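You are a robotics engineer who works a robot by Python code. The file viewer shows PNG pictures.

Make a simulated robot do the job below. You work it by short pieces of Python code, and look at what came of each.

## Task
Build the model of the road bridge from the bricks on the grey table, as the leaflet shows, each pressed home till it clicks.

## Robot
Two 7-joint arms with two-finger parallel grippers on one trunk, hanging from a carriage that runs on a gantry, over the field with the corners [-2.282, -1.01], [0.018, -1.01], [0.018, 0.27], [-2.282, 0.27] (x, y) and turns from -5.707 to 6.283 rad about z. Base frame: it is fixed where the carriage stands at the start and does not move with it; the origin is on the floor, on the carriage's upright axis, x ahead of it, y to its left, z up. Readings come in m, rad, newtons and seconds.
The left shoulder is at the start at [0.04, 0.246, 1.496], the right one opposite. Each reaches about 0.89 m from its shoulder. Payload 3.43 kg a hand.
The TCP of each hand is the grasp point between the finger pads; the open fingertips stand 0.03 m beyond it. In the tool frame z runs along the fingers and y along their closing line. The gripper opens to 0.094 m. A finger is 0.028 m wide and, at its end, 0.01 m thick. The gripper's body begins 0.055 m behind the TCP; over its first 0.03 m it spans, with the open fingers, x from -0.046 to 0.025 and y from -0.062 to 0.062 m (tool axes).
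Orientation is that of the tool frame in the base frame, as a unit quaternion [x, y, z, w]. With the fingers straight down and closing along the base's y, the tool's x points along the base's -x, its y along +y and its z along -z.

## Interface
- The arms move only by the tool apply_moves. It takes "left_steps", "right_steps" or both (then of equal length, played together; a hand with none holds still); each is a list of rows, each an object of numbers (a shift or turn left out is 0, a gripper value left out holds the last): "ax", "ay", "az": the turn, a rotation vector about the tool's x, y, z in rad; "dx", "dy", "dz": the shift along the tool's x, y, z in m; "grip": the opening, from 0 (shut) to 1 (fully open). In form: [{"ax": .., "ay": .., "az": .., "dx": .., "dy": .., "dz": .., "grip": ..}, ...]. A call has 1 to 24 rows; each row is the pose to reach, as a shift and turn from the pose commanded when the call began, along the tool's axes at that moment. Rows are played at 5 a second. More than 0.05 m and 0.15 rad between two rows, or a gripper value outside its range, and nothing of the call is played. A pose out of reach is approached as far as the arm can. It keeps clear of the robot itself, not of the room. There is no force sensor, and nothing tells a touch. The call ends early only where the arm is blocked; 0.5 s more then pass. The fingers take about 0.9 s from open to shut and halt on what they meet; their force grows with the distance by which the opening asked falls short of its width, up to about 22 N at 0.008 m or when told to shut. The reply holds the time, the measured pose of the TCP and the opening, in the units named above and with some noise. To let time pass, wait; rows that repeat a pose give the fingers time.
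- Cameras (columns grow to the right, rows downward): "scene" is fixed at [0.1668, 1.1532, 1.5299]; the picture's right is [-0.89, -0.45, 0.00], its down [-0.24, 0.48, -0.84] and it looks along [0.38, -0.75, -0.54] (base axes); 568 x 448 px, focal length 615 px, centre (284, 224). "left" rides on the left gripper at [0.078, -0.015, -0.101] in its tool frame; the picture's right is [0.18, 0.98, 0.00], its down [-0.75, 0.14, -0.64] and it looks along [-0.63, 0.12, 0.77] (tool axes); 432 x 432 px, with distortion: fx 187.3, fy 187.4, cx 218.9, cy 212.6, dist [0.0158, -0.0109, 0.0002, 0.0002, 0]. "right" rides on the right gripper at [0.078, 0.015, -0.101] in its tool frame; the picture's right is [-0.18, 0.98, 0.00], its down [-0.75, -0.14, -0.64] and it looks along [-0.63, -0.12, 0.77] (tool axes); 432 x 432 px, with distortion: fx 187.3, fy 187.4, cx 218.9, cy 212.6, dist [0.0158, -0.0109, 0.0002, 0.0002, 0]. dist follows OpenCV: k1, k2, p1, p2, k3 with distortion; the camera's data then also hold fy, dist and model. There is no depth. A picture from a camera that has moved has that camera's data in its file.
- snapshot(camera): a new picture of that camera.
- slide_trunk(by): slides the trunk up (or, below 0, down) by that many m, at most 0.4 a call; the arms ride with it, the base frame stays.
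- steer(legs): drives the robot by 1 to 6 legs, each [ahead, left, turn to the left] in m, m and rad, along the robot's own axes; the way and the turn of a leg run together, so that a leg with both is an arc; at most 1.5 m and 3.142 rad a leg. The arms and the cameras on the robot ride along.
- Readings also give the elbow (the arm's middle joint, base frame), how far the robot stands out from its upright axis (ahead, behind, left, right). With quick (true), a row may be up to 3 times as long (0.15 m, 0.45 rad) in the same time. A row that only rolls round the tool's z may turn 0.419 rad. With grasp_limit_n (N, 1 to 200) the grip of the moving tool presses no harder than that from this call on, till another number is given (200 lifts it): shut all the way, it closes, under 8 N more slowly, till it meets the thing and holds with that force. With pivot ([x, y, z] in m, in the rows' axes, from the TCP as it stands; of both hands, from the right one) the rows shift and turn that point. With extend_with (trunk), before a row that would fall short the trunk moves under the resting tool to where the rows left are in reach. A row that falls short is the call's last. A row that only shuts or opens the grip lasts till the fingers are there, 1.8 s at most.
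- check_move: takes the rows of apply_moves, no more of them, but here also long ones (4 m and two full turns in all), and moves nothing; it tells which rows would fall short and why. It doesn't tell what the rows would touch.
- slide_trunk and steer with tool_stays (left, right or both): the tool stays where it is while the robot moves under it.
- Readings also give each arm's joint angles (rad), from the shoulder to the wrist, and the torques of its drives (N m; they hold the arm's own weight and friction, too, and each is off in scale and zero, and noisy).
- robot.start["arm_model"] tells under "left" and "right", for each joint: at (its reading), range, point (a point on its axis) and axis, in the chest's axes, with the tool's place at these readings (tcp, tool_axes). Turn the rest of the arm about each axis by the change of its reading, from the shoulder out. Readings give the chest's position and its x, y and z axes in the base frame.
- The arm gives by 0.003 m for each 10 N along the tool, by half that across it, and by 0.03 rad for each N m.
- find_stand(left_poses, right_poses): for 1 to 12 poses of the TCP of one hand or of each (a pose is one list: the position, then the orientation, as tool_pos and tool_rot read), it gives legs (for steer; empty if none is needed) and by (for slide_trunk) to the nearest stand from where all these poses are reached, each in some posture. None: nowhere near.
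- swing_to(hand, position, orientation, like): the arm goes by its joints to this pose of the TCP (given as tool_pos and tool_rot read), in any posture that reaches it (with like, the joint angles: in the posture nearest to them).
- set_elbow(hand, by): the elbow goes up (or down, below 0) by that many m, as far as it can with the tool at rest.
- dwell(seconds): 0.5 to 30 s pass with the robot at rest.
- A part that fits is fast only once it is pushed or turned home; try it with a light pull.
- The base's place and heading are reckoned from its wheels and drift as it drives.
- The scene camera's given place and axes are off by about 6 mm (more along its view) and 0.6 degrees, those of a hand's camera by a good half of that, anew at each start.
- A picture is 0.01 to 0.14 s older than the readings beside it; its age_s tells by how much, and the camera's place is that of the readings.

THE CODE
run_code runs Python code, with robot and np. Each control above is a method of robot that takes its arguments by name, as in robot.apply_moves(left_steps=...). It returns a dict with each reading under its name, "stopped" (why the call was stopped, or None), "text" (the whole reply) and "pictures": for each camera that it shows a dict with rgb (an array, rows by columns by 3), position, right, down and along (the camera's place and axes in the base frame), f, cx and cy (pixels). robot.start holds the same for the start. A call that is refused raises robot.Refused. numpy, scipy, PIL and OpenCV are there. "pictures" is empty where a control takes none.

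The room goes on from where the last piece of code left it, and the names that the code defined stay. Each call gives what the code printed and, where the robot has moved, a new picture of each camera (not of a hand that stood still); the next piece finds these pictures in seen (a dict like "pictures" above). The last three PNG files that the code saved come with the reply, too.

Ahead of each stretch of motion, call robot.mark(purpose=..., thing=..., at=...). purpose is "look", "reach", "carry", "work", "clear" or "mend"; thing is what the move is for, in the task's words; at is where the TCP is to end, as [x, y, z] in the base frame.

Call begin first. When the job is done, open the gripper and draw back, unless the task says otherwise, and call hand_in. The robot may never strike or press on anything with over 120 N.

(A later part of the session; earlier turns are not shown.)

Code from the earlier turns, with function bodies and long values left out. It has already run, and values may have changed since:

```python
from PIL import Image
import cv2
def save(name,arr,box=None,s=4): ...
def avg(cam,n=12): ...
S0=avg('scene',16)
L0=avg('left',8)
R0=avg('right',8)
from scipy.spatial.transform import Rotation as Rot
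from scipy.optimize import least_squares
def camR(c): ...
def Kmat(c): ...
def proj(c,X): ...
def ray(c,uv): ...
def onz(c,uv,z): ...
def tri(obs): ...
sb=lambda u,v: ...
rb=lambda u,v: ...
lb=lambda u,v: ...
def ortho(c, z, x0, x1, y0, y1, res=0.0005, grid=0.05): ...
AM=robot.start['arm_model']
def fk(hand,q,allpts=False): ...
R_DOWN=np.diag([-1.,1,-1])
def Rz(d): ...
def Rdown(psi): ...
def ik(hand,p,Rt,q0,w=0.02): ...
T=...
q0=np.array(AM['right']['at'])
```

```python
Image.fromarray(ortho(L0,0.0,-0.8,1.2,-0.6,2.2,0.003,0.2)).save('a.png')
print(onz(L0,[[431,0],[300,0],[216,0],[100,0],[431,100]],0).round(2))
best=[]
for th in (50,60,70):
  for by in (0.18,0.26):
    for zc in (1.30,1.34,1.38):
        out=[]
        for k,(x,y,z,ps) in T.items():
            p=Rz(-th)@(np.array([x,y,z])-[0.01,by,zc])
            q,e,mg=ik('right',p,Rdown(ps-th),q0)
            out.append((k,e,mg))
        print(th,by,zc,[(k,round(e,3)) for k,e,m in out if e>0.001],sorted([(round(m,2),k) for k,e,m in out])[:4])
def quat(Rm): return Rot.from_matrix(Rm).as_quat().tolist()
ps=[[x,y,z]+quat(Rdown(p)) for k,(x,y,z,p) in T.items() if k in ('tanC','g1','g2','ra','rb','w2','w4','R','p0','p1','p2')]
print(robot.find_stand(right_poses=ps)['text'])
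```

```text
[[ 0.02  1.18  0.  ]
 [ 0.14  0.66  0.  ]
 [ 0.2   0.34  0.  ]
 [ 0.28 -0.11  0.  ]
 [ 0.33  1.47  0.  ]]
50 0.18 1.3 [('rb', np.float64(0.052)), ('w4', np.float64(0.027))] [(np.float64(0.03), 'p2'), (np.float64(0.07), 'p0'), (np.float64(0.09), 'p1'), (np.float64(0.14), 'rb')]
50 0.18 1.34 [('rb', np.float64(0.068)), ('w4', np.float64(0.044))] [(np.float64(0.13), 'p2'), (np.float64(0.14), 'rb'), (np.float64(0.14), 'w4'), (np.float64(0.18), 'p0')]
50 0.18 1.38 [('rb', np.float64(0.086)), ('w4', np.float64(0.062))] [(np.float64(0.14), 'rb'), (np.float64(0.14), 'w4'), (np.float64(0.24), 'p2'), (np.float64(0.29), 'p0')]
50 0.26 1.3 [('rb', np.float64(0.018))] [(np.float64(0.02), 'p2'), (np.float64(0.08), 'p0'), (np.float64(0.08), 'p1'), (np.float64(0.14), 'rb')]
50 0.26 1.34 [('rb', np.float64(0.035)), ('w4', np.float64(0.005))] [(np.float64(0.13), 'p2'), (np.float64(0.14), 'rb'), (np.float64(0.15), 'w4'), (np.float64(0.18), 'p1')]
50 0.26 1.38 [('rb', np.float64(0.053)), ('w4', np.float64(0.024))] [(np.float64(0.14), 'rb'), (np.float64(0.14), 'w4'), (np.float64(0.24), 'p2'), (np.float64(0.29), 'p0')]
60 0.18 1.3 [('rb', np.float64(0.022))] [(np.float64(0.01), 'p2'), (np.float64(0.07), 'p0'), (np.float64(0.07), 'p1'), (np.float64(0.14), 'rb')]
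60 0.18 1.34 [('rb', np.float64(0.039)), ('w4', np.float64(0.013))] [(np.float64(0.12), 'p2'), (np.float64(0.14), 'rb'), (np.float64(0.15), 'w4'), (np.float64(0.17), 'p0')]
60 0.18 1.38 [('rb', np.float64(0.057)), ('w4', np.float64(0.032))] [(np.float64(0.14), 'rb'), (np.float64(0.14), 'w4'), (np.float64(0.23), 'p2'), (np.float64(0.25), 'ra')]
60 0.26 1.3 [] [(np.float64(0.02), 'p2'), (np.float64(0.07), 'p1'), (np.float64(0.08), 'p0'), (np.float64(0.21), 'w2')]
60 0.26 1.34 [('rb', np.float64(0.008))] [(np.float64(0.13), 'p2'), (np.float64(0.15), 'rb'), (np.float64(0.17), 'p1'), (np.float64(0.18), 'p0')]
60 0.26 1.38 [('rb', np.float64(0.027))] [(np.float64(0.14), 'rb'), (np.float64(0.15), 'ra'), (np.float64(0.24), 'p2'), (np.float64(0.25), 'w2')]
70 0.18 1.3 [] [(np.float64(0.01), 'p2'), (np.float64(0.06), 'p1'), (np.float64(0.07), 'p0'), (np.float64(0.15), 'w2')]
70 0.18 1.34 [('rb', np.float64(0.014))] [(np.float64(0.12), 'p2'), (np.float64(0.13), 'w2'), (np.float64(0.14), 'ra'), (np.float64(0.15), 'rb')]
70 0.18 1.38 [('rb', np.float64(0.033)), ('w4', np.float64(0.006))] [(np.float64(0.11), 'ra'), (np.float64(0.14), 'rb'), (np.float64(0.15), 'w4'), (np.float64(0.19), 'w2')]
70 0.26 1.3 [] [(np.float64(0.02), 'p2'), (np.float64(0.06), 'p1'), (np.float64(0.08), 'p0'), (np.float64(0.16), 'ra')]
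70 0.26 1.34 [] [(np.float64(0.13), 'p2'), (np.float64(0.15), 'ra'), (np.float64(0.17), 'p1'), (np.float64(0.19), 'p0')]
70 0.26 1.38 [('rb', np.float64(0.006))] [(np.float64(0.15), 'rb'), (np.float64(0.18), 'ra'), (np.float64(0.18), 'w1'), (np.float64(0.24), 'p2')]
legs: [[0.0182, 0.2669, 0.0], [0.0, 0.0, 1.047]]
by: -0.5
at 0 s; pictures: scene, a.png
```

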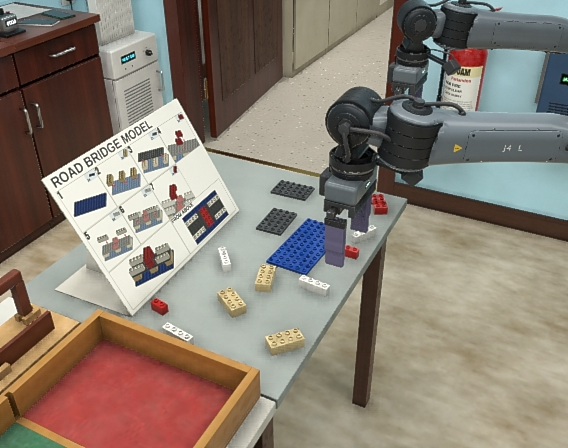

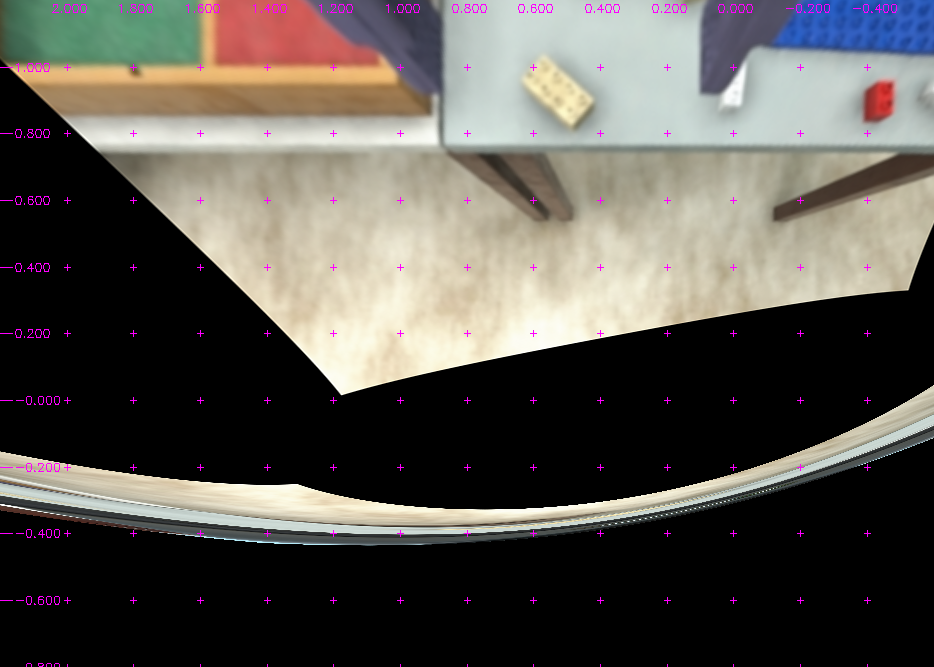

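```python
q=q0.copy()
for (bx,by,th) in [(0,0.13,0),(0.01,0.26,0),(0.01,0.26,20),(0.01,0.26,40),(0.01,0.26,55),(0.01,0.26,66)]:
    p=Rz(-th)@(np.array([0.49,-0.071,1.01])-[bx,by,1.496])
    q,e,mg=ik('right',p,Rdown(-th),q); print(th,q.round(2),round(e,4),round(mg,2))
for k,(x,y,z,ps) in T.items():
    p=Rz(-66)@(np.array([x,y,z])-[0.01,0.26,1.335])
    q,e,mg=ik('right',p,Rdown(ps-66),q0); print(k,q.round(2),round(e,4),round(mg,2))
```

```text
0 [ 0.21  0.03 -0.24  1.54  0.47 -1.75 -0.23] 0.0 0.25
0 [ 0.17  0.09  0.05  1.56  0.45 -1.76 -0.5 ] 0.0 0.25
20 [-0.08  0.08  0.47  1.8   0.52 -1.8  -0.62] 0.0 0.21
40 [-0.2  -0.04  0.96  1.91  0.65 -1.81 -0.89] 0.0 0.2
55 [-0.15 -0.13  1.43  1.91  0.6  -1.8  -1.06] 0.0 0.21
66 [-0.09 -0.11  1.79  1.86  0.52 -1.8  -1.14] 0.0 0.21
tanA [ 0.03  0.05  0.8   1.53  0.66 -1.6   0.93] 0.0 0.41
tanB [ 0.19  0.13  0.64  1.33  0.63 -1.55  0.45] 0.0 0.46
tanC [-0.07  0.    0.31  1.67  0.63 -1.61 -0.62] 0.0 0.4
g1 [-0.02  0.33  1.47  1.18 -0.75 -1.49 -1.2 ] 0.0 0.51
g2 [ 0.08  0.64  1.67  0.72  0.58 -1.31 -1.08] 0.0 0.69
ra [-0.12 -0.24  1.17  1.85  0.9  -1.6  -0.93] 0.0 0.16
rb [ 0.63  0.48  0.55  0.5  -0.02 -1.27  0.55] 0.0 0.46
w1 [-0.18 -0.13  0.72  1.81  0.81 -1.6  -0.31] 0.0 0.27
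w2 [-0.02 -0.22  1.52  1.82  0.54 -1.6  -1.99] 0.0 0.18
w3 [ 0.14  0.45  1.01  1.01 -0.82 -1.42 -1.32] 0.0 0.58
w4 [ 0.44  0.3   0.5   0.9  -0.24 -1.42  0.97] 0.0 0.58
R [-0.03  0.08  1.81  1.5   0.76 -1.59 -0.33] 0.0 0.41
p0 [-0.07  0.05  1.42  1.78  0.29 -1.84 -0.5 ] 0.0 0.17
p1 [-0.12  0.04  0.94  1.86  0.45 -1.85 -0.16] 0.0 0.16
p2 [-0.03 -0.    1.29  1.9   0.08 -1.89 -1.74] 0.0 0.12
at 0 s; pictures: none, as the robot has not moved
```

```python
robot.mark(purpose='reach',thing='the bricks on the grey table',at=[0.49,-0.07,1.01])
r=robot.steer(legs=[[0.005,0.255,0],[0,0,1.15]],tool_stays='right')
print(r['text'])
```

```text
time_s: 6.4
left_tool_pos: [0.4138, 0.68, 0.9967]
left_tool_rot: [-0.036, 0.999, -0.001, 0.0]
left_width: 0.0942
left_joint angles: [0.133, -0.014, 0.503, 1.606, -0.483, -1.733, -0.021]
left_joint torques: [11.94, 2.36, -0.83, 11.18, 0.06, -0.02, 0.1]
left_elbow: [0.0974, 0.519, 1.1643]
right_tool_pos: [0.4914, -0.0711, 1.0106]
right_tool_rot: [0.002, 1.0, 0.002, -0.001]
right_width: 0.0938
right_joint angles: [0.147, -0.003, 0.353, 1.618, -0.271, -1.761, -0.009]
right_joint torques: [13.15, 2.97, -0.45, 9.43, 0.05, -0.05, -0.07]
right_elbow: [0.1434, 0.01, 1.1633]
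trunk travel left (down, up): [-0.649, 0.132]
robot x, y, heading: [0.003, 0.2523, 0.072]
stands out: [0.509, 0.094, 0.457, 0.423]
chest position: [0.005, 0.2549, 1.4977]
chest axes: [[0.9975, 0.0714, -0.0001], [-0.0714, 0.9975, 0.0002], [0.0001, -0.0002, 1.0]]
cut short: leg 2
at 6 s; pictures: scene, left
```

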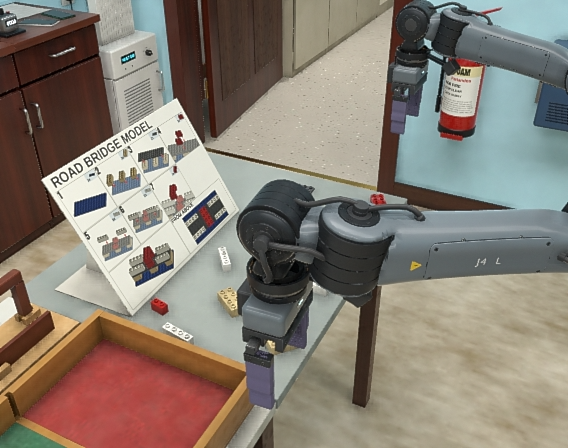

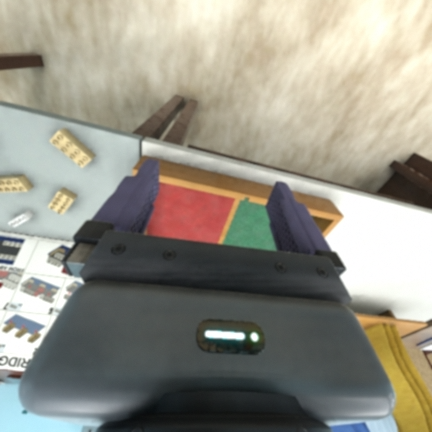

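```python
print({k:v for k,v in r.items() if k not in('text','pictures')})
print(robot.find_stand(right_poses=ps)['text'])
Lp=seen['left']
Image.fromarray(ortho(Lp,0.0,-0.8,1.2,-0.6,2.2,0.003,0.2)).save('a.png')
```

```text
{'stopped': None, 'time_s': 6.4, 'left_tool_pos': [0.4138, 0.68, 0.9967], 'left_tool_rot': [-0.036, 0.999, -0.001, 0.0], 'left_width': 0.0942, 'left_joint angles': [0.133, -0.014, 0.503, 1.606, -0.483, -1.733, -0.021], 'left_joint torques': [11.94, 2.36, -0.83, 11.18, 0.06, -0.02, 0.1], 'left_elbow': [0.0974, 0.519, 1.1643], 'right_tool_pos': [0.4914, -0.0711, 1.0106], 'right_tool_rot': [0.002, 1.0, 0.002, -0.001], 'right_width': 0.0938, 'right_joint angles': [0.147, -0.003, 0.353, 1.618, -0.271, -1.761, -0.009], 'right_joint torques': [13.15, 2.97, -0.45, 9.43, 0.05, -0.05, -0.07], 'right_elbow': [0.1434, 0.01, 1.1633], 'trunk travel left (down, up)': [-0.649, 0.132], 'robot x, y, heading': [0.003, 0.2523, 0.072], 'stands out': [0.509, 0.094, 0.457, 0.423], 'chest position': [0.005, 0.2549, 1.4977], 'chest axes': [[0.9975, 0.0714, -0.0001], [-0.0714, 0.9975, 0.0002], [0.0001, -0.0002, 1.0]], 'cut short': 'leg 2'}
Traceback (most recent call last):
  File "code10", line 3, in <module>
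    print(robot.find_stand(right_poses=ps)['text'])
          ~~~~~~~~~~~~~~~~^^^^^^^^^^^^^^^^
Refused: right_poses must be a list of 1 to 12 entries
at 6 s; pictures: none, as the robot has not moved
```

```python
robot.mark(purpose='reach',thing='tan brick',at=[0.587,0.19,1.01])
r=robot.steer(legs=[[0,0,0.48]])
print(r['text'])
Image.fromarray(ortho(robot.snapshot(camera='left')['pictures']['left'],0.0,-1.0,1.0,-0.2,2.4,0.003,0.2)).save('a.png')
```

```text
time_s: 8.0
left_tool_pos: [0.1681, 0.8231, 0.9959]
left_tool_rot: [-0.274, 0.962, 0.0, 0.001]
left_width: 0.0942
left_joint angles: [0.133, -0.016, 0.504, 1.606, -0.483, -1.731, -0.021]
left_joint torques: [12.28, 2.65, -1.2, 11.01, 0.08, -0.1, 0.1]
left_elbow: [-0.0379, 0.5322, 1.1636]
right_tool_pos: [0.5865, 0.1935, 1.011]
right_tool_rot: [-0.239, 0.971, -0.001, -0.001]
right_width: 0.0938
right_joint angles: [0.147, 0.0, 0.349, 1.616, -0.271, -1.763, -0.005]
right_joint torques: [12.77, 2.07, 0.35, 9.99, -0.08, -0.01, -0.15]
right_elbow: [0.2409, 0.1004, 1.166]
trunk travel left (down, up): [-0.649, 0.132]
robot x, y, heading: [0.0089, 0.2549, 0.558]
stands out: [0.509, 0.094, 0.457, 0.422]
chest position: [0.0049, 0.255, 1.4977]
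chest axes: [[0.8489, 0.5285, 0.0], [-0.5285, 0.8489, 0.0004], [0.0002, -0.0003, 1.0]]
at 8 s; pictures: scene, right, left, a.png
```

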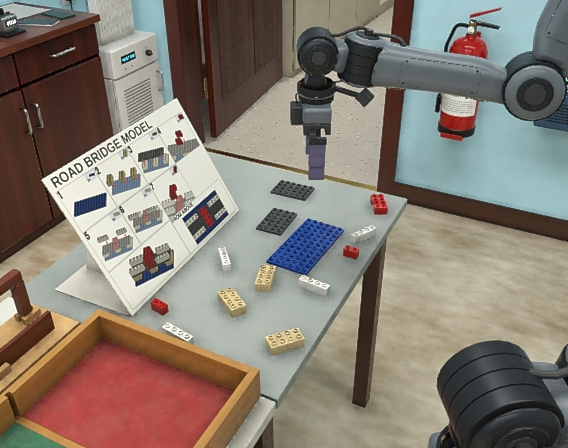

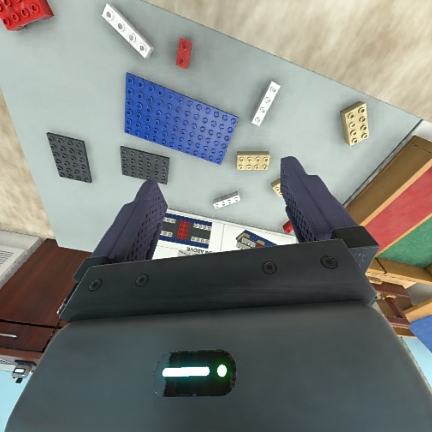

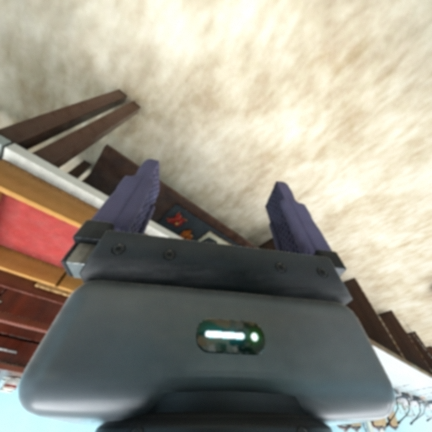

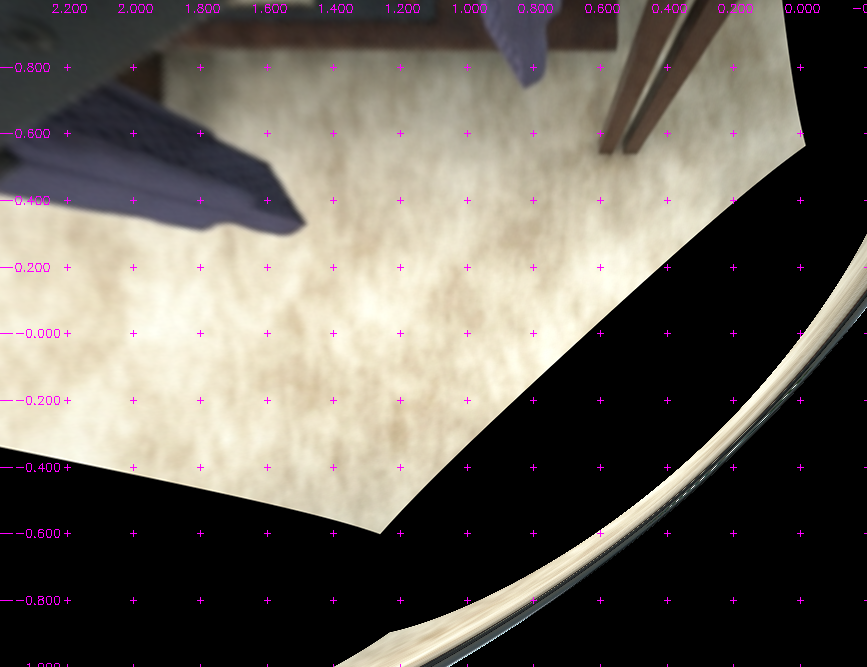

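```python
S1=avg('scene',10); R1=avg('right',8); r1=r
save('a.png',R1['rgb'],(30,0,400,260),3.5)
robot.mark(purpose='reach',thing='tan brick',at=[0.52,0.52,1.01])
r=robot.steer(legs=[[0,0,0.58]])
print(r['text'])
```

```text
time_s: 9.9
left_tool_pos: [-0.1723, 0.819, 0.9965]
left_tool_rot: [-0.541, 0.841, 0.0, 0.001]
left_width: 0.0942
left_joint angles: [0.133, -0.016, 0.504, 1.606, -0.483, -1.731, -0.021]
left_joint torques: [12.18, 2.45, -1.2, 10.64, 0.05, 0.0, 0.13]
left_elbow: [-0.1814, 0.4652, 1.1623]
right_tool_pos: [0.523, 0.5262, 1.0114]
right_tool_rot: [-0.508, 0.861, 0.0, -0.001]
right_width: 0.0938
right_joint angles: [0.147, -0.002, 0.349, 1.616, -0.271, -1.763, -0.007]
right_joint torques: [12.93, 2.18, 0.22, 9.95, -0.07, -0.02, -0.17]
right_elbow: [0.289, 0.2574, 1.1639]
trunk travel left (down, up): [-0.649, 0.132]
robot x, y, heading: [0.0044, 0.2573, 1.145]
stands out: [0.509, 0.094, 0.457, 0.422]
chest position: [0.0048, 0.2549, 1.4977]
chest axes: [[0.4153, 0.9097, 0.0], [-0.9097, 0.4153, 0.0004], [0.0003, -0.0001, 1.0]]
at 10 s; pictures: scene, right, left, a.png
```

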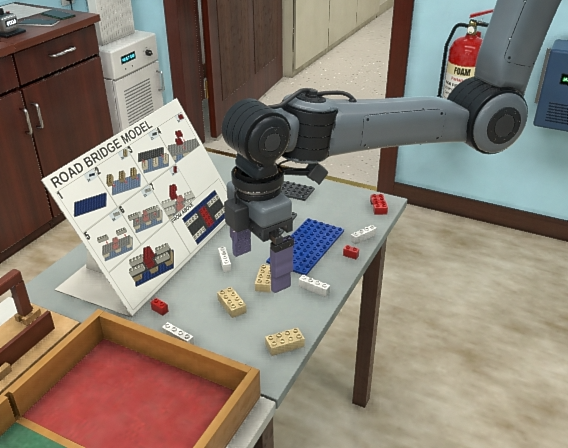

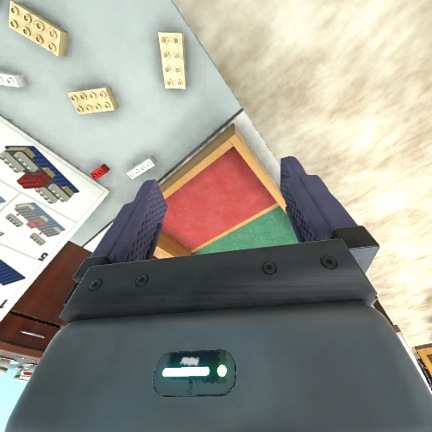

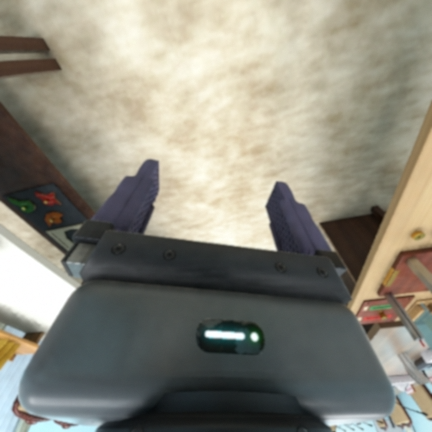

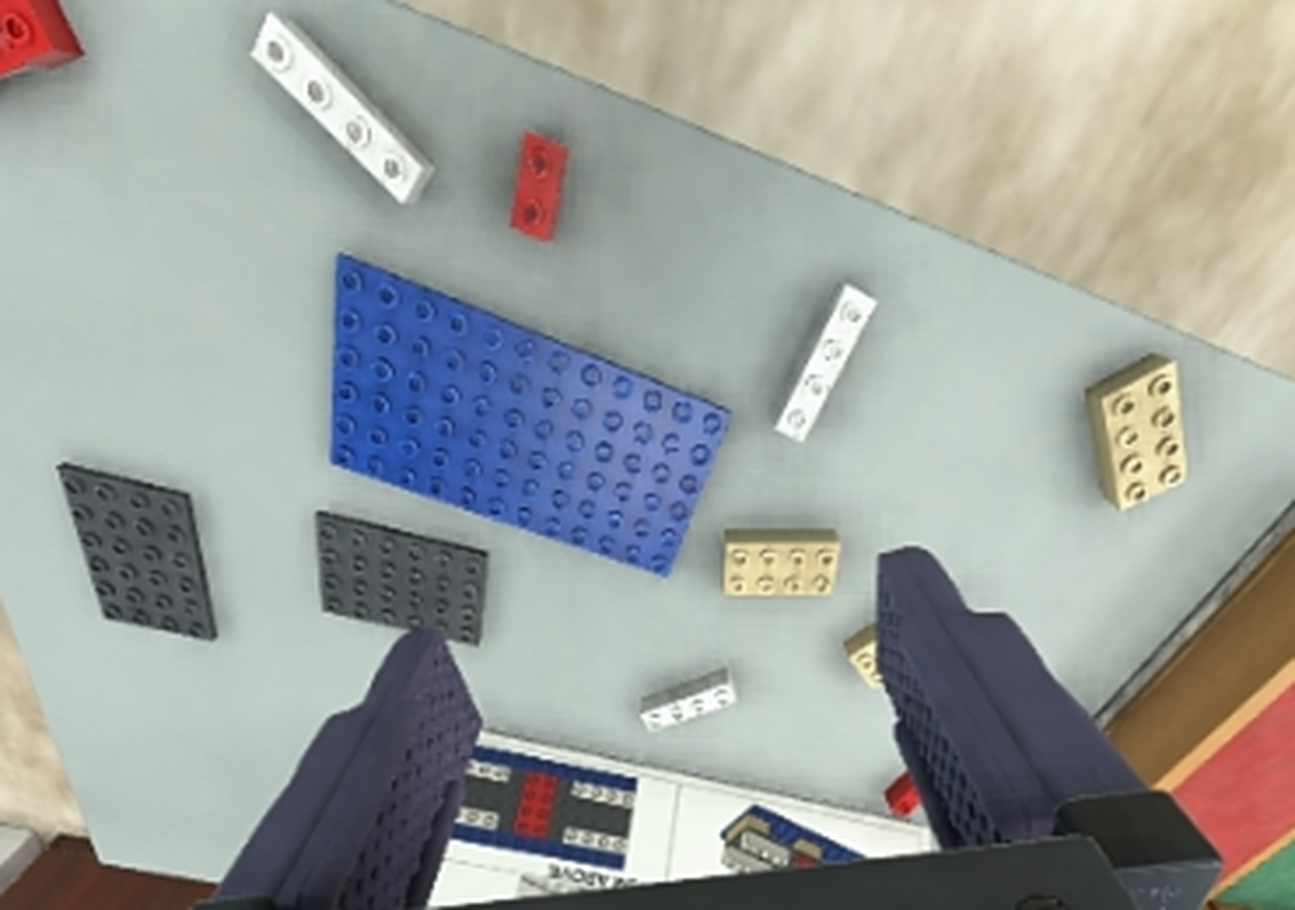

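```python
R2=avg('right',8); r2=r
from scipy.ndimage import map_coordinates, gaussian_filter
G=dict(p=0.016,gap=0.0002,sr=0.0048,sh=0.0034,ir=0.003,hb=0.0192,hp=0.0064)
def dims(kind):
    return {'base':(12,6,G.get('hbase',G['hp'])),'tan':(4,2,G['hb']),'R':(4,2,G['hb']),'w':(4,1,G['hb']),'r':(2,1,G['hb']),'g':(6,4,G['hp'])}[kind]
def model_edges(kind,camloc,studs=True,step=0.002,bottom=True):
    nx,ny,h=dims(kind); p=G['p']; a=nx*p/2-G['gap']/2; b=ny*p/2-G['gap']/2
    Pn=[];Tn=[];Ty=[]
    def seg(A,B,ty):
        A=np.array(A,float);B=np.array(B,float);L=np.linalg.norm(B-A); n=max(int(L/step),1)
        s=np.linspace(min(0.0015/L,.5),max(1-0.0015/L,.5),n)
        for t in s: Pn.append(A+(B-A)*t);Tn.append((B-A)/L);Ty.append(ty)
    C=[(-a,-b),(a,-b),(a,b),(-a,b)]; vis=[camloc[1]<-b,camloc[0]>a,camloc[1]>b,camloc[0]<-a]
    for i in range(4):
        A=C[i];B=C[(i+1)%4]
        seg((*A,h),(*B,h),1 if vis[i] else 0)
        if vis[i] and bottom: seg((*A,0),(*B,0),2)
        if (vis[i] or vis[i-1]) and h>0.01: seg((*A,0),(*A,h),3)
    if studs:
        for i in range(nx):
            for j in range(ny):
                cx=(i-(nx-1)/2)*p; cy=(j-(ny-1)/2)*p
                az=np.arctan2(camloc[1]-cy,camloc[0]-cx)
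                for t in np.arange(12)*np.pi/6+az:
                    u=np.array([np.cos(t),np.sin(t),0]); tg=np.array([-u[1],u[0],0])
                    Pn.append(np.array([cx,cy,h+G['sh']])+G['sr']*u);Tn.append(tg);Ty.append(4)
    return np.array(Pn),np.array(Tn),np.array(Ty)
def pose(x,y,z,yaw): 
    M=np.eye(4);M[:3,:3]=Rz(yaw);M[:3,3]=[x,y,z];return M
def xf(M,Pn): return Pn@M[:3,:3].T+M[:3,3]
def overlay(c,items,name,box=None,s=6,marg=15,studs=True,pts=None):
    U=[]
    for kind,M in items:
        Pn,Tn,Ty=model_edges(kind,xf(np.linalg.inv(M),c['position'][None])[0],studs=studs)
        U.append(proj(c,xf(M,Pn)))
    U=np.vstack(U)
    if box is None:
        box=(int(max(U[:,0].min()-marg,0)),int(max(U[:,1].min()-marg,0)),int(min(U[:,0].max()+marg,c['rgb'].shape[1])),int(min(U[:,1].max()+marg,c['rgb'].shape[0])))
        s=min(s*2,1200/max(box[2]-box[0],box[3]-box[1]))
    im=Image.fromarray(c['rgb']).crop(box); W=int(im.width*s);Hh=int(im.height*s); sx=W/im.width; sy=Hh/im.height
    im=np.array(im.resize((W,Hh),Image.BICUBIC))
    for u in U: cv2.circle(im,(int(((u[0]+PO-box[0]+.5)*sx-.5)*16),int(((u[1]+PO-box[1]+.5)*sy-.5)*16)),20,(0,255,0),-1,cv2.LINE_AA,4)
    if pts is not None:
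        for u in pts: cv2.circle(im,(int(((u[0]+PO-box[0]+.5)*sx-.5)*16),int(((u[1]+PO-box[1]+.5)*sy-.5)*16)),20,(255,0,255),-1,cv2.LINE_AA,4)
    if name: Image.fromarray(im).save(name)
    return im
PO=0.0
ra=lambda u,v:np.array([30+u/3.5-.5,v/3.5-.5])
for nm,uv in dict(base=[(340,255),(731,413),(667,577),(331,461)]).items():
    X=onz(R1,[ra(*u) for u in uv],0.7564); print(X.round(4),X.mean(0),np.linalg.norm(X-np.roll(X,1,0),axis=1))
X=onz(R1,[ra(*u) for u in [(1099,397),(1175,362),(1188,482),(1122,511)]],0.769);print(X.round(4),X.mean(0),np.linalg.norm(X-np.roll(X,1,0),axis=1))
X=onz(R2,[(158,32),(182,33),(186,88),(165,88)],0.769);print(X.round(4),X.mean(0),np.linalg.norm(X-np.roll(X,1,0),axis=1))
save('a.png',R2['rgb'],(0,0,220,200),6)
```

```text
[[0.5706 0.0434 0.7564]
 [0.5792 0.2274 0.7564]
 [0.6712 0.223  0.7564]
 [0.6613 0.0384 0.7564]] [0.62055456 0.13306865 0.7564    ] [0.09081419 0.18416903 0.09213154 0.18492601]
[[0.5199 0.3879 0.769 ]
 [0.4977 0.4109 0.769 ]
 [0.539  0.4582 0.769 ]
 [0.561  0.4369 0.769 ]] [0.52937067 0.42347493 0.769     ] [0.06393648 0.03198819 0.06278218 0.03060665]
[[0.5192 0.3955 0.769 ]
 [0.4955 0.4164 0.769 ]
 [0.5354 0.4626 0.769 ]
 [0.5602 0.4422 0.769 ]] [0.52757716 0.42916653 0.769     ] [0.06213302 0.03158395 0.0610496  0.03212648]
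at 10 s; pictures: a.png
```

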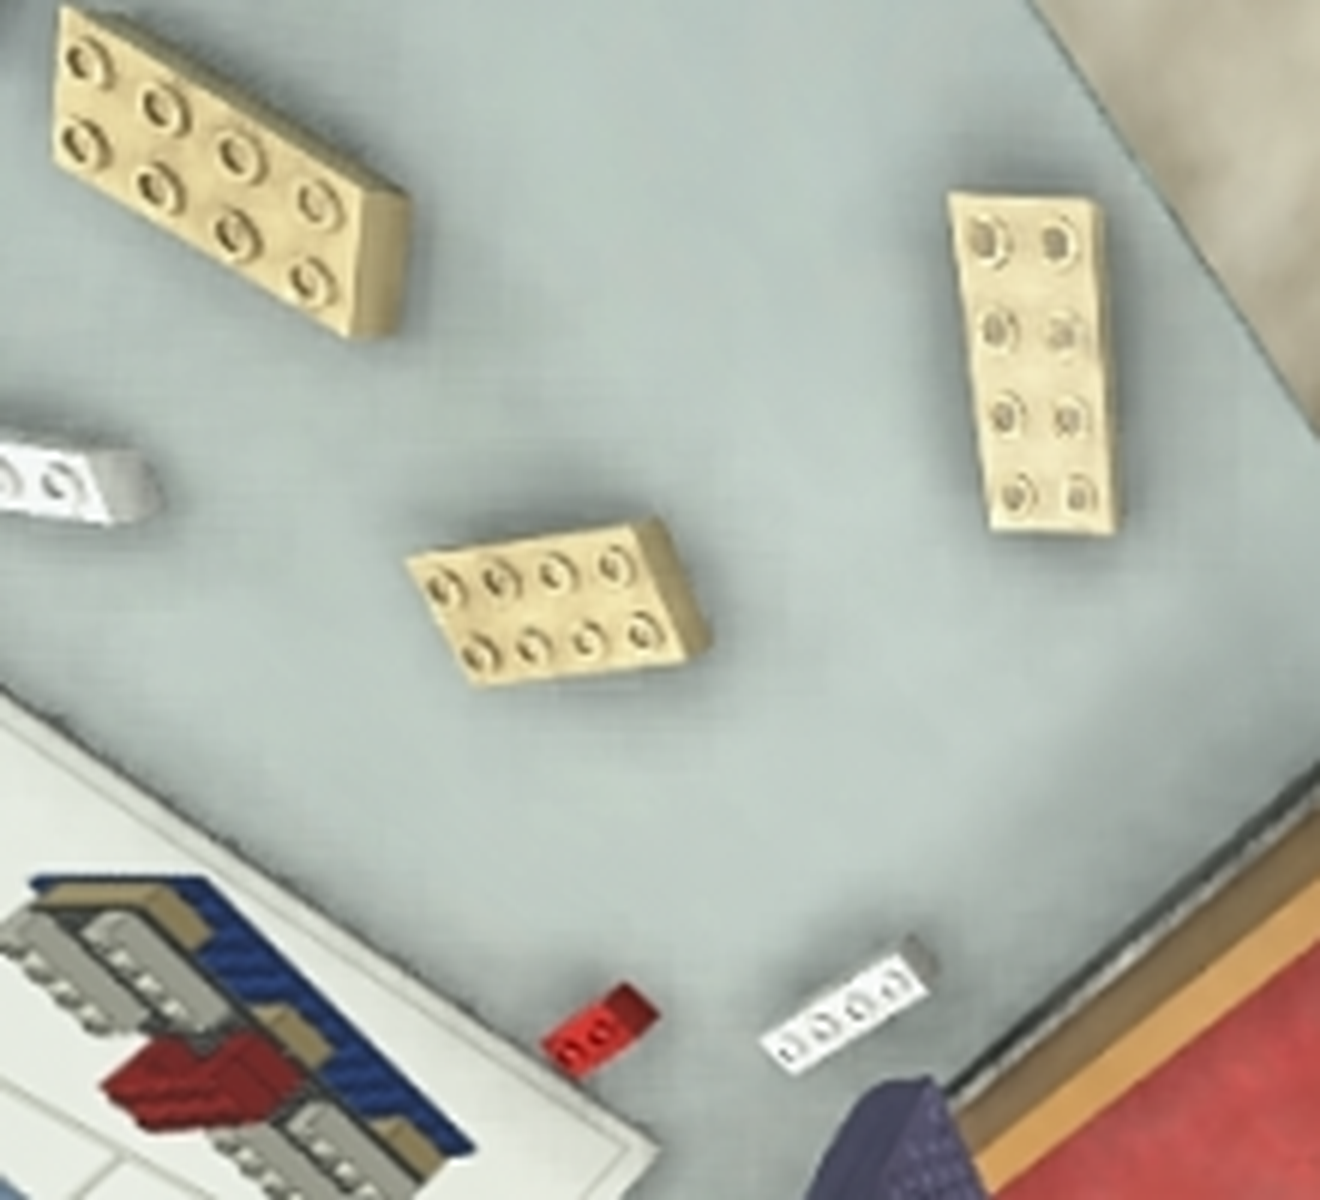

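```python
from scipy.spatial.transform import Slerp
def Mof(p,Rm):
    M=np.eye(4);M[:3,:3]=Rm;M[:3,3]=p;return M
def meas(r): return Mof(r['right_tool_pos'],Rot.from_quat(r['right_tool_rot']).as_matrix())
def tool(x,y,z,psi): return Mof([x,y,z],Rdown(psi))
def yaw_of(M): return np.degrees(np.arctan2(-M[1,0],-M[0,0]))
def diff(A,B): # A minus B, base axes: mm, deg
    return ((A[:3,3]-B[:3,3])*1000).round(2),np.degrees(Rot.from_matrix(A[:3,:3]@B[:3,:3].T).as_rotvec()).round(2)
ST=dict(cmd=meas(r),grip=1.0,last=r)
LOG=[]
def rows_for(Ms,grips=None):
    C=ST['cmd']; Ci=np.linalg.inv(C); rows=[]
    for i,M in enumerate(Ms):
        D=Ci@M; v=Rot.from_matrix(D[:3,:3]).as_rotvec()
        row=dict(dx=float(D[0,3]),dy=float(D[1,3]),dz=float(D[2,3]),ax=float(v[0]),ay=float(v[1]),az=float(v[2]))
        if grips is not None and grips[i] is not None: row['grip']=float(np.clip(grips[i],0,1))
        rows.append(row)
    return rows
def play(Ms,grips=None,verbose=True,**kw):
    r=robot.apply_moves(right_steps=rows_for(Ms,grips),**kw)
    ST['cmd']=Ms[-1].copy(); ST['last']=r
    if grips is not None:
        g=[x for x in grips if x is not None]
        if g: ST['grip']=g[-1]
    m=meas(r); LOG.append((ST['cmd'].copy(),r))
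    extra={k:v for k,v in r.items() if k not in robot.start and k!='pictures'}
    if verbose:
        print('t',r['time_s'],'stopped',r['stopped'],extra,'pos',r['right_tool_pos'],'yaw %.2f'%yaw_of(m),'w',r['right_width'],'meas-cmd',*diff(m,ST['cmd']))
        print('   q',r['right_joint angles'],'tau',r['right_joint torques'],'chest z',r['chest position'][2])
    return r
def path(goal,vias=(),v=0.036,w=0.13,nmin=2,blend=0.025,turn=(0,1)):
    # rounded polyline from the commanded pose through vias to the goal, eased
    C=ST['cmd']; pts=[C[:3,3]]+[np.array(p,float) for p in vias]+[goal[:3,3]]
    dense=[pts[0]]
    for i in range(1,len(pts)-1):
        a,b,c=pts[i-1],pts[i],pts[i+1]; la=np.linalg.norm(b-a); lc=np.linalg.norm(c-b)
        A=b+(a-b)/la*min(blend,la*0.5); B=b+(c-b)/lc*min(blend,lc*0.5)
        for t in np.linspace(0,1,12): dense.append((1-t)**2*A+2*t*(1-t)*b+t*t*B)
    dense.append(pts[-1]); dense=np.array(dense)
    s=np.r_[0,np.cumsum(np.linalg.norm(np.diff(dense,axis=0),axis=1))]; L=s[-1]
    rv=Rot.from_matrix(goal[:3,:3]@C[:3,:3].T).as_rotvec(); ang=np.linalg.norm(rv)
    n=max(nmin,int(np.ceil(L/v)))
    while True:
        u=np.arange(1,n+1)/n; e=0.45*u+0.55*(3*u*u-2*u**3)
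        f=np.clip((u-turn[0])/(turn[1]-turn[0]),0,1); f=0.75*f+0.25*(3*f*f-2*f**3)
        if np.max(np.diff(np.r_[0,e]))*L<=0.047 and np.max(np.diff(np.r_[0,f]))*ang<=max(w,0.145): break
        n+=1
    Ms=[]
    for ei,fi in zip(e,f):
        p=[np.interp(ei*L,s,dense[:,k]) for k in range(3)] if L>1e-9 else pts[-1]
        Ms.append(Mof(p,Rot.from_rotvec(rv*fi).as_matrix()@C[:3,:3]))
    return Ms
def go(goal,vias=(),grip=None,gspan=(0,0.7),check=True,**kw):
    pk={k:kw.pop(k) for k in ('v','w','nmin','blend','turn') if k in kw}
    Ms=path(goal,vias,**pk); n=len(Ms); assert n<=24,n
    grips=None
    if grip is not None:
        g0=ST['grip']; grips=[g0+(grip-g0)*np.clip(((i+1)/n-gspan[0])/(gspan[1]-gspan[0]),0,1) for i in range(n)]
    if check:
        c=robot.check_move(right_steps=rows_for(Ms,grips))
        ST['chk']=c
    return play(Ms,grips,**kw)
print(robot.check_move(right_steps=rows_for(path(tool(0.528,0.428,1.01,48.5))))['text'])
robot.mark(purpose='reach',thing='tan brick',at=[0.528,0.428,0.85])
r=go(tool(0.528,0.428,1.01,48.5),grip=0.55)
r=robot.slide_trunk(by=-0.16); print(r['text'])
ST['cmd'][2,3]-=0.16
print(diff(meas(r),ST['cmd']))
```

```text
right hand would fall short: row 2, 3 (row 2: the arm would meet the robot's body; short by 0.028 m and 0.052 rad; another posture of the arm reaches the last pose; with extend_with the robot looks for a place from which the rows are in reach)
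t 11.1 stopped None {'right hand out of reach, approached as far as the arm can': "row 2 (row 2: the arm would meet the robot's body; short by 0.043 m and 0.087 rad)", "right joints allow a turn about the tool's z of": [4.014, 0.0]} pos [0.5246, 0.4976, 1.0094] yaw 57.49 w 0.0542 meas-cmd [-3.4 69.6 -0.6] [ 0.05 -0.1   8.99]
   q [0.131, -0.063, 0.51, 1.667, -0.583, -1.784, 0.211] tau [12.33, 2.75, -1.29, 9.15, 0.06, -0.17, -0.1] chest z 1.4974
time_s: 13.6
left_tool_pos: [-0.1724, 0.8185, 0.8358]
left_tool_rot: [-0.541, 0.841, 0.0, 0.0]
left_width: 0.0942
left_joint angles: [0.131, -0.012, 0.499, 1.6, -0.478, -1.728, -0.021]
left_joint torques: [11.5, 2.7, -0.92, 10.54, 0.07, 0.03, 0.15]
left_elbow: [-0.1824, 0.4662, 1.0046]
right_tool_pos: [0.5253, 0.4961, 0.8499]
right_tool_rot: [-0.481, 0.877, 0.0, 0.0]
right_width: 0.0542
right_joint angles: [0.131, -0.059, 0.51, 1.662, -0.581, -1.78, 0.211]
right_joint torques: [11.69, 2.73, -1.17, 9.15, 0.02, -0.01, -0.07]
right_elbow: [0.2707, 0.2578, 1.0069]
trunk travel left (down, up): [-0.489, 0.292]
robot x, y, heading: [0.0044, 0.2573, 1.145]
stands out: [0.485, 0.094, 0.456, 0.426]
chest position: [0.0038, 0.2552, 1.3383]
chest axes: [[0.4155, 0.9096, 0.0001], [-0.9096, 0.4155, 0.0], [0.0, -0.0001, 1.0]]
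(array([-2.7, 68.1, -0.1]), array([-0.  , -0.  ,  8.99]))
at 14 s; pictures: scene, right, left
```

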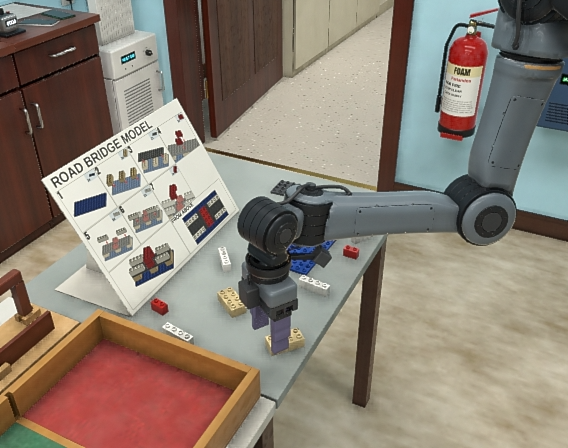

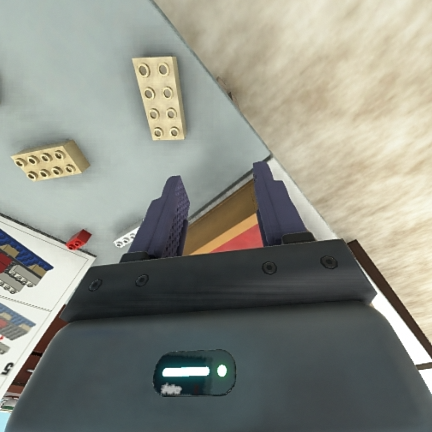

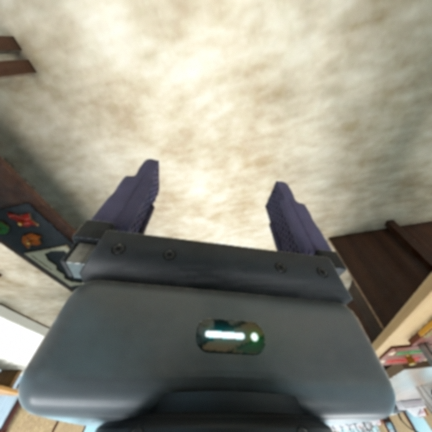

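```python
R3=avg('right',8); r3=r
ST['cmd']=meas(r)
print({k:v for k,v in ST['chk'].items() if k!='pictures'})
CH=np.array([0.0045,0.255,1.338]); TH=65.45
def chest(p): return Rz(-TH)@(np.array(p)-CH)
def ik2(p,psi,sw,q0):
    # posture with the elbow at a given outward place
    rg=np.array(AM['right']['range']); Rt=Rdown(psi-TH); pc=chest(p)
    def f(q):
        T_,Ro,pts=fk('right',q,True); return np.r_[(T_-pc)*10,Rot.from_matrix(Ro@Rt.T).as_rotvec()*3,0.3*(q[1]-sw)]
    s=least_squares(f,np.clip(q0,rg[:,0]+1e-3,rg[:,1]-1e-3),bounds=(rg[:,0],rg[:,1]),max_nfev=60)
    return s.x,np.linalg.norm(s.fun[:6])/10
qc=np.array(r['right_joint angles'])
for k,(x,y,z,psi) in T.items():
    c=robot.check_move(right_steps=rows_for([tool(x,y,0.85,psi),tool(x,y,z,psi)]))
    print(k,c['text'])
    for sw in (0.1,0.4):
        q,e=ik2([x,y,z],psi,sw,qc); print('      ',sw,q.round(2),round(e,4))
```

```text
{'stopped': None, 'text': "right hand would fall short: row 2, 3 (row 2: the arm would meet the robot's body; short by 0.041 m and 0.087 rad; another posture of the arm reaches the last pose; with extend_with the robot looks for a place from which the rows are in reach)", 'right hand would fall short': "row 2, 3 (row 2: the arm would meet the robot's body; short by 0.041 m and 0.087 rad; another posture of the arm reaches the last pose; with extend_with the robot looks for a place from which the rows are in reach)"}
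tanA every row is in reach
       0.1 [ 0.12  0.1   0.75  1.41  1.09 -1.56  0.54] 0.0
       0.4 [ 0.19  0.12  0.76  1.34  1.36 -1.52  0.26] 0.0015
tanB every row is in reach
       0.1 [ 0.19  0.13  0.65  1.31  0.43 -1.54  0.63] 0.0001
       0.4 [ 0.18  0.4   0.65  1.11 -1.23 -1.36  2.22] 0.0
tanC right hand would fall short: row 1 (row 1: the arm would meet the robot's body; short by 0.069 m and 0.175 rad; another posture of the arm reaches the last pose; with extend_with the robot looks for a place from which the rows are in reach)
       0.1 [ 0.09  0.06  0.66  1.46 -1.47 -1.58  1.11] 0.0004
       0.4 [ 0.08  0.11  0.6   1.45 -1.47 -1.53  1.16] 0.0037
g1 right hand would fall short: row 1, 2 (row 1: the arm would meet the robot's body; short by 0.459 m and 0.628 rad; another posture of the arm reaches the last pose; with extend_with the robot looks for a place from which the rows are in reach)
       0.1 [ 0.06  0.27  1.36  1.24  0.08 -1.52 -1.92] 0.0006
       0.4 [-0.05  0.4   1.41  1.1  -0.94 -1.43 -0.97] 0.0
g2 right hand would fall short: row 1, 2 (row 1: the arm would meet the robot's body; short by 0.603 m and 0.977 rad; another posture of the arm reaches the last pose; with extend_with the robot looks for a place from which the rows are in reach)
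       0.1 [-0.03  0.57  1.62  0.82 -0.02 -1.38 -0.46] 0.0024
       0.4 [-0.03  0.58  1.62  0.8  -0.02 -1.38 -0.47] 0.0009
ra right hand would fall short: row 1, 2 (row 1: the arm would meet the robot's body; short by 0.349 m and 0.925 rad; another posture of the arm reaches the last pose; with extend_with the robot looks for a place from which the rows are in reach)
       0.1 [-0.15 -0.1   1.02  1.74  1.47 -1.64 -1.34] 0.001
       0.4 [-0.16 -0.09  1.    1.74  1.47 -1.66 -1.32] 0.0025
rb every row is in reach
       0.1 [ 0.74  0.47  0.57  0.34  0.22 -1.18  0.31] 0.0036
       0.4 [ 0.77  0.5   0.53  0.28  0.14 -1.16  0.39] 0.0015
w1 every row is in reach
       0.1 [-0.12  0.02  0.57  1.67  1.47 -1.65 -0.82] 0.0007
       0.4 [-0.13  0.03  0.55  1.67  1.47 -1.67 -0.79] 0.0028
w2 right hand would fall short: row 1, 2 (row 1: the arm would meet the robot's body; short by 0.453 m and 0.07 rad; another posture of the arm reaches the last pose; with extend_with the robot looks for a place from which the rows are in reach)
       0.1 [ 0.1  -0.05  1.97  1.66 -1.47 -1.64 -0.45] 0.0006
       0.4 [ 0.11 -0.04  1.98  1.66 -1.47 -1.65 -0.46] 0.0017
w3 right hand would fall short: row 1, 2 (row 1: the arm would meet the robot's body; short by 0.33 m and 1.222 rad; another posture of the arm reaches the last pose; with extend_with the robot looks for a place from which the rows are in reach)
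       0.1 [ 0.27  0.32  0.94  1.07  0.37 -1.47 -2.42] 0.0007
       0.4 [ 0.18  0.4   0.99  1.04 -0.54 -1.45 -1.58] 0.0
w4 every row is in reach
       0.1 [ 0.73  0.2   0.69  0.59  0.86 -1.15 -0.16] 0.0004
       0.4 [ 0.5   0.4   0.4   0.74 -0.56 -1.33  1.3 ] 0.0
R right hand would fall short: row 1 (row 1: the arm would meet the robot's body; short by 0.421 m and 1.484 rad; another posture of the arm reaches the last pose; with extend_with the robot looks for a place from which the rows are in reach)
       0.1 [-0.03  0.1   1.77  1.47  0.88 -1.58 -0.42] 0.0
       0.4 [ 0.07  0.28  1.87  1.31  1.47 -1.42 -1.11] 0.0013
p0 right hand would fall short: row 1, 2 (row 1: the arm would meet the robot's body; short by 0.457 m and 1.047 rad; another posture of the arm reaches the last pose; with extend_with the robot looks for a place from which the rows are in reach)
       0.1 [-0.14  0.1   1.27  1.74  0.62 -1.85 -0.68] 0.0
       0.4 [-0.33  0.28  0.98  1.62  1.37 -2.01 -1.1 ] 0.0004
p1 every row is in reach
       0.1 [-0.14  0.1   0.84  1.82  0.64 -1.86 -0.26] 0.0
       0.4 [-0.26  0.35  0.56  1.72  1.34 -2.01 -0.63] 0.0002
p2 right hand would fall short: row 1, 2 (row 1: the arm would meet the robot's body; short by 0.38 m and 0.524 rad; another posture of the arm reaches the last pose; with extend_with the robot looks for a place from which the rows are in reach)
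       0.1 [-0.18  0.1   1.04  1.86  0.63 -1.92 -2.01] 0.0
       0.4 [-0.31  0.25  0.84  1.79  1.14 -2.01 -2.27] 0.0007
at 14 s; pictures: scene
```

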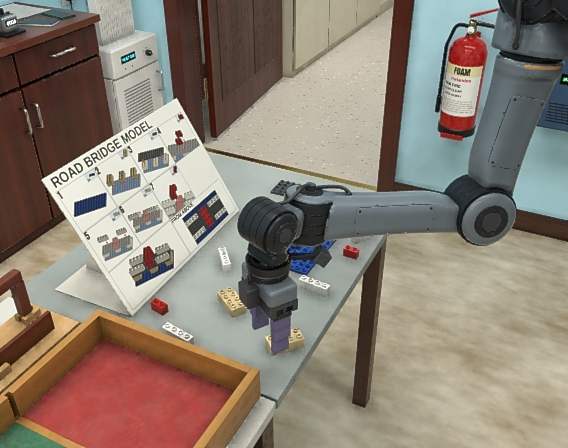

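```python
BASE=dict(x=0.6215,y=0.133,yaw=-2.7)
def slot(col,row): # col 0..11 along +y, row 0..5 along +x
    v=Rz(BASE['yaw'])@np.array([(row-2.5)*0.016,(col-5.5)*0.016,0]); return BASE['x']+v[0],BASE['y']+v[1]
def chk(seq,dx,dy,dz):
    Ms=[tool(x+dx,y+dy,z+dz,p) for x,y,z,p in seq]
    c=robot.check_move(right_steps=rows_for(Ms)); return c['text'][:150]
hz=0.84
def pick(k): x,y,z,p=T[k]; return [(x,y,hz,p),(x,y,0.78,p),(x,y,hz,p)]
def plc(c,rw,z,p): x,y=slot(c,rw); return [(x,y,z+0.04,p),(x,y,z,p),(x,y,z+0.04,p)]
for dx,dy,dz in [(0.04,0,0),(0.06,0,0),(0.06,0,0.03),(0.08,0,0.03),(0.10,0,0.05)]:
    print('--',dx,dy,dz)
    st=[(0.525,0.496,0.85,57.5)] 
    print(' tan',chk(pick('tanC')+plc(0.5,2.5,0.79,-3)+pick('tanB')+plc(5.5,2.5,0.79,-3)+pick('tanA')+plc(10.5,2.5,0.79,-3),dx,dy,dz))
    pre=plc(10.5,2.5,0.79,-3)[:1]
    print(' grey',chk(pre+pick('g1')+plc(8.5,2.5,0.80,87)+pick('g2')+plc(2.5,2.5,0.80,87),dx,dy,dz))
    print(' ra',chk(pre+pick('ra')+plc(5.5,1,0.815,87),dx,dy,dz))
    print(' rb',chk(pre+pick('rb')+plc(5.5,4,0.815,87),dx,dy,dz))
    print(' w',chk(pre+pick('w4')+plc(9.5,4,0.815,87)+pick('w3')+plc(1.5,4,0.815,87),dx,dy,dz))
    print(' w',chk(pre+pick('w1')+plc(9.5,1,0.815,87)+pick('w2')+plc(1.5,1,0.815,87)+pick('R')+plc(5.5,2.5,0.835,-3),dx,dy,dz))
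```

```text
-- 0.04 0 0
 tan every row is in reach
 grey every row is in reach
 ra right hand would fall short: row 5, 6, 7 (row 5: the arm would meet the robot's body; short by 0.075 m and 1.449 rad; another posture of the arm reach
 rb right hand would fall short: row 2, 3, 4 (row 2: the arm is stretched; short by 0.006 m and 0.0 rad; another posture of the arm reaches the last pose;
 w right hand would fall short: row 5 (row 5: the arm would meet the robot's body; short by 0.107 m and 0.576 rad; another posture of the arm reaches the
 w right hand would fall short: row 5, 6, 7, 8, 9, 17, 19 (row 5: the arm would meet the robot's body; short by 0.064 m and 1.239 rad; another posture of
-- 0.06 0 0
 tan every row is in reach
 grey right hand would fall short: row 9 (row 9: the arm is stretched; short by 0.02 m and 0.0 rad; another posture of the arm reaches the last pose; with e
 ra right hand would fall short: row 5, 6, 7 (row 5: the arm would meet the robot's body; short by 0.076 m and 1.484 rad; another posture of the arm reach
 rb right hand would fall short: row 2, 3, 4 (row 2: the arm is stretched; short by 0.027 m and 0.0 rad; another posture of the arm reaches the last pose;
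 w right hand would fall short: row 3 (row 3: the arm is stretched; short by 0.011 m and 0.0 rad; another posture of the arm reaches the last pose; with 
 w right hand would fall short: row 5, 6, 7, 8, 9, 17, 19 (row 5: the arm would meet the robot's body; short by 0.064 m and 1.222 rad; another posture of
-- 0.06 0 0.03
 tan right hand would fall short: row 1, 3, 4, 6 (row 1: the arm would meet the robot's body; short by 0.096 m and 0.175 rad; another posture of the arm re
 grey right hand would fall short: row 2, 3, 4, 5, 6, 7, 8 (row 2: the arm would meet the robot's body; short by 0.142 m and 1.466 rad; another posture of t
 ra right hand would fall short: row 2, 3, 4, 5, 6, 7 (row 2: the arm would meet the robot's body; short by 0.093 m and 0.035 rad; another posture of the 
 rb right hand would fall short: row 2, 3, 4 (row 2: the arm is stretched; short by 0.011 m and 0.0 rad; another posture of the arm reaches the last pose;
 w right hand would fall short: row 5, 6, 7, 8 (row 5: the arm would meet the robot's body; short by 0.152 m and 0.82 rad; another posture of the arm rea
 w right hand would fall short: row 5, 6, 7, 8, 9, 10, 11, 12, 13, 14, 17, 19 (row 5: the arm would meet the robot's body; short by 0.074 m and 1.431 rad
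-- 0.08 0 0.03
 tan right hand would fall short: row 1, 3, 4 (row 1: the arm would meet the robot's body; short by 0.11 m and 0.157 rad; another posture of the arm reache
 grey right hand would fall short: row 2, 9 (row 2: the arm would meet the robot's body; short by 0.122 m and 1.257 rad; another posture of the arm reaches 
 ra right hand would fall short: row 2, 3, 4, 5, 6, 7 (row 2: the arm would meet the robot's body; short by 0.082 m and 0.035 rad; another posture of the 
 rb right hand would fall short: row 2, 3, 4, 5 (row 2: the arm is stretched; short by 0.033 m and 0.0 rad; another posture of the arm reaches the last po
 w right hand would fall short: row 3 (row 3: the arm is stretched; short by 0.013 m and 0.0 rad; another posture of the arm reaches the last pose; with 
 w right hand would fall short: row 5, 6, 7, 8, 9, 10, 11, 12, 13, 14, 17, 19 (row 5: the arm would meet the robot's body; short by 0.074 m and 1.431 rad
-- 0.1 0 0.05
 tan right hand would fall short: row 1, 2, 3, 4, 5, 6, 7, 10 (row 1: the arm would meet the robot's body; short by 0.13 m and 0.157 rad; another posture o
 grey right hand would fall short: row 1, 2, 3, 4, 5, 6, 7, 8, 9, 10, 11, 12, 13 (row 1: the arm would meet the robot's body; short by 0.315 m and 0.96 rad;
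 ra right hand would fall short: row 1, 2, 3, 4, 5, 6, 7 (row 1: the arm would meet the robot's body; short by 0.315 m and 0.96 rad; another posture of th
 rb right hand would fall short: row 1, 2, 3, 4, 5 (row 1: the arm would meet the robot's body; short by 0.315 m and 0.96 rad; another posture of the arm 
 w right hand would fall short: row 1, 3 (row 1: the arm would meet the robot's body; short by 0.315 m and 0.96 rad; another posture of the arm reaches t
 w right hand would fall short: row 1, 2, 5, 6, 7, 8, 9, 10, 11, 12, 13, 14, 17, 19 (row 1: the arm would meet the robot's body; short by 0.315 m and 0.9
at 14 s; pictures: scene
```

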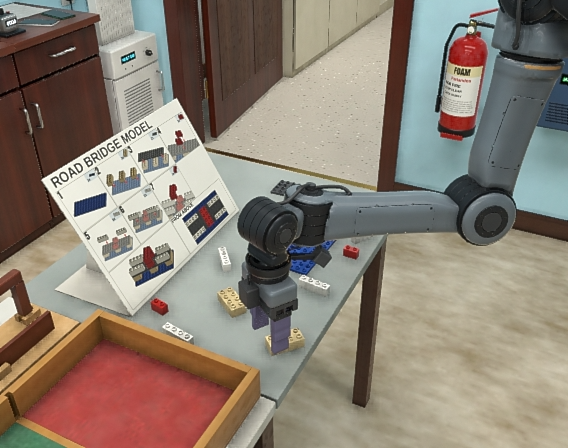

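```python
T.update(g1=(0.715,0.078,.782,-87),w3=(.756,.26,.785,-53),w2=(.52,.043,.785,-118))
def chk(seq,dx,dy,dz):
    Ms=[tool(x+dx,y+dy,z+dz,p) for x,y,z,p in seq]
    try: c=robot.check_move(right_steps=rows_for(Ms))
    except robot.Refused as e: return 'refused '+str(e)
    return c['text'][22:130]
for dx,dy,dz in [(0.03,0,0),(0.045,0,0),(0.045,0,-0.02),(0.06,0,0),(0.08,0,0)]:
    print('--',dx,dy,dz)
    print(' tan',chk(pick('tanC')+plc(0.5,2.5,0.79,-3)+pick('tanB')+plc(5.5,2.5,0.79,-3)+pick('tanA')+plc(10.5,2.5,0.79,-3),dx,dy,dz))
    pre=plc(10.5,2.5,0.79,-3)[:1]
    print(' grey',chk(pre+pick('g1')+plc(8.5,2.5,0.80,-93)+pick('g2')+plc(2.5,2.5,0.80,-93),dx,dy,dz))
    pre=pre+plc(2.5,2.5,0.80,-93)[:1]
    print(' ra',chk(pre+pick('ra')+plc(5.5,1,0.815,-93),dx,dy,dz))
    print(' rb',chk(pre+pick('rb')+plc(5.5,4,0.815,-93),dx,dy,dz))
    print(' w',chk(pre+pick('w4')+plc(9.5,4,0.815,-93)+pick('w3')+plc(1.5,4,0.815,-93),dx,dy,dz))
    print(' w',chk(pre+pick('w1')+plc(9.5,1,0.815,-93)+pick('w2')+plc(1.5,1,0.815,-93)+pick('R')+plc(5.5,2.5,0.835,-3),dx,dy,dz))
```

```text
-- 0.03 0 0
 tan 
 grey 
 ra 
 rb short: row 4, 5 (row 4: the arm is stretched; short by 0.05 m and 0.0 rad; another posture of the arm reache
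 w 
 w short: row 18, 20 (row 18: the arm would meet the robot's body; short by 0.046 m and 0.175 rad; another post
-- 0.045 0 0
 tan 
 grey 
 ra 
 rb short: row 3, 4, 5 (row 3: the arm is stretched; short by 0.012 m and 0.035 rad; another posture of the arm 
 w 
 w short: row 18, 20 (row 18: the arm would meet the robot's body; short by 0.036 m and 0.14 rad; another postu
-- 0.045 0 -0.02
 tan 
 grey short: row 9 (row 9: the arm is stretched; short by 0.016 m and 0.0 rad; another posture of the arm reaches 
 ra 
 rb short: row 3, 4, 5 (row 3: the arm is stretched; short by 0.024 m and 0.087 rad; another posture of the arm 
 w short: row 4 (row 4: the arm is stretched; short by 0.01 m and 0.0 rad; another posture of the arm reaches t
 w 
-- 0.06 0 0
 tan 
 grey short: row 9 (row 9: the arm is stretched; short by 0.019 m and 0.0 rad; another posture of the arm reaches 
 ra 
 rb short: row 3, 4, 5 (row 3: the arm is stretched; short by 0.03 m and 0.105 rad; another posture of the arm r
 w short: row 4 (row 4: the arm is stretched; short by 0.011 m and 0.0 rad; another posture of the arm reaches 
 w short: row 18, 20 (row 18: the arm would meet the robot's body; short by 0.012 m and 0.052 rad; another post
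-- 0.08 0 0
 tan 
 grey short: row 9, 10 (row 9: the arm is stretched; short by 0.051 m and 0.0 rad; another posture of the arm reac
 ra 
 rb short: row 3, 4, 5, 6 (row 3: the arm is stretched; short by 0.057 m and 0.209 rad; another posture of the a
 w short: row 4, 5 (row 4: the arm is stretched; short by 0.04 m and 0.0 rad; another posture of the arm reache
 w
at 14 s; pictures: scene
```

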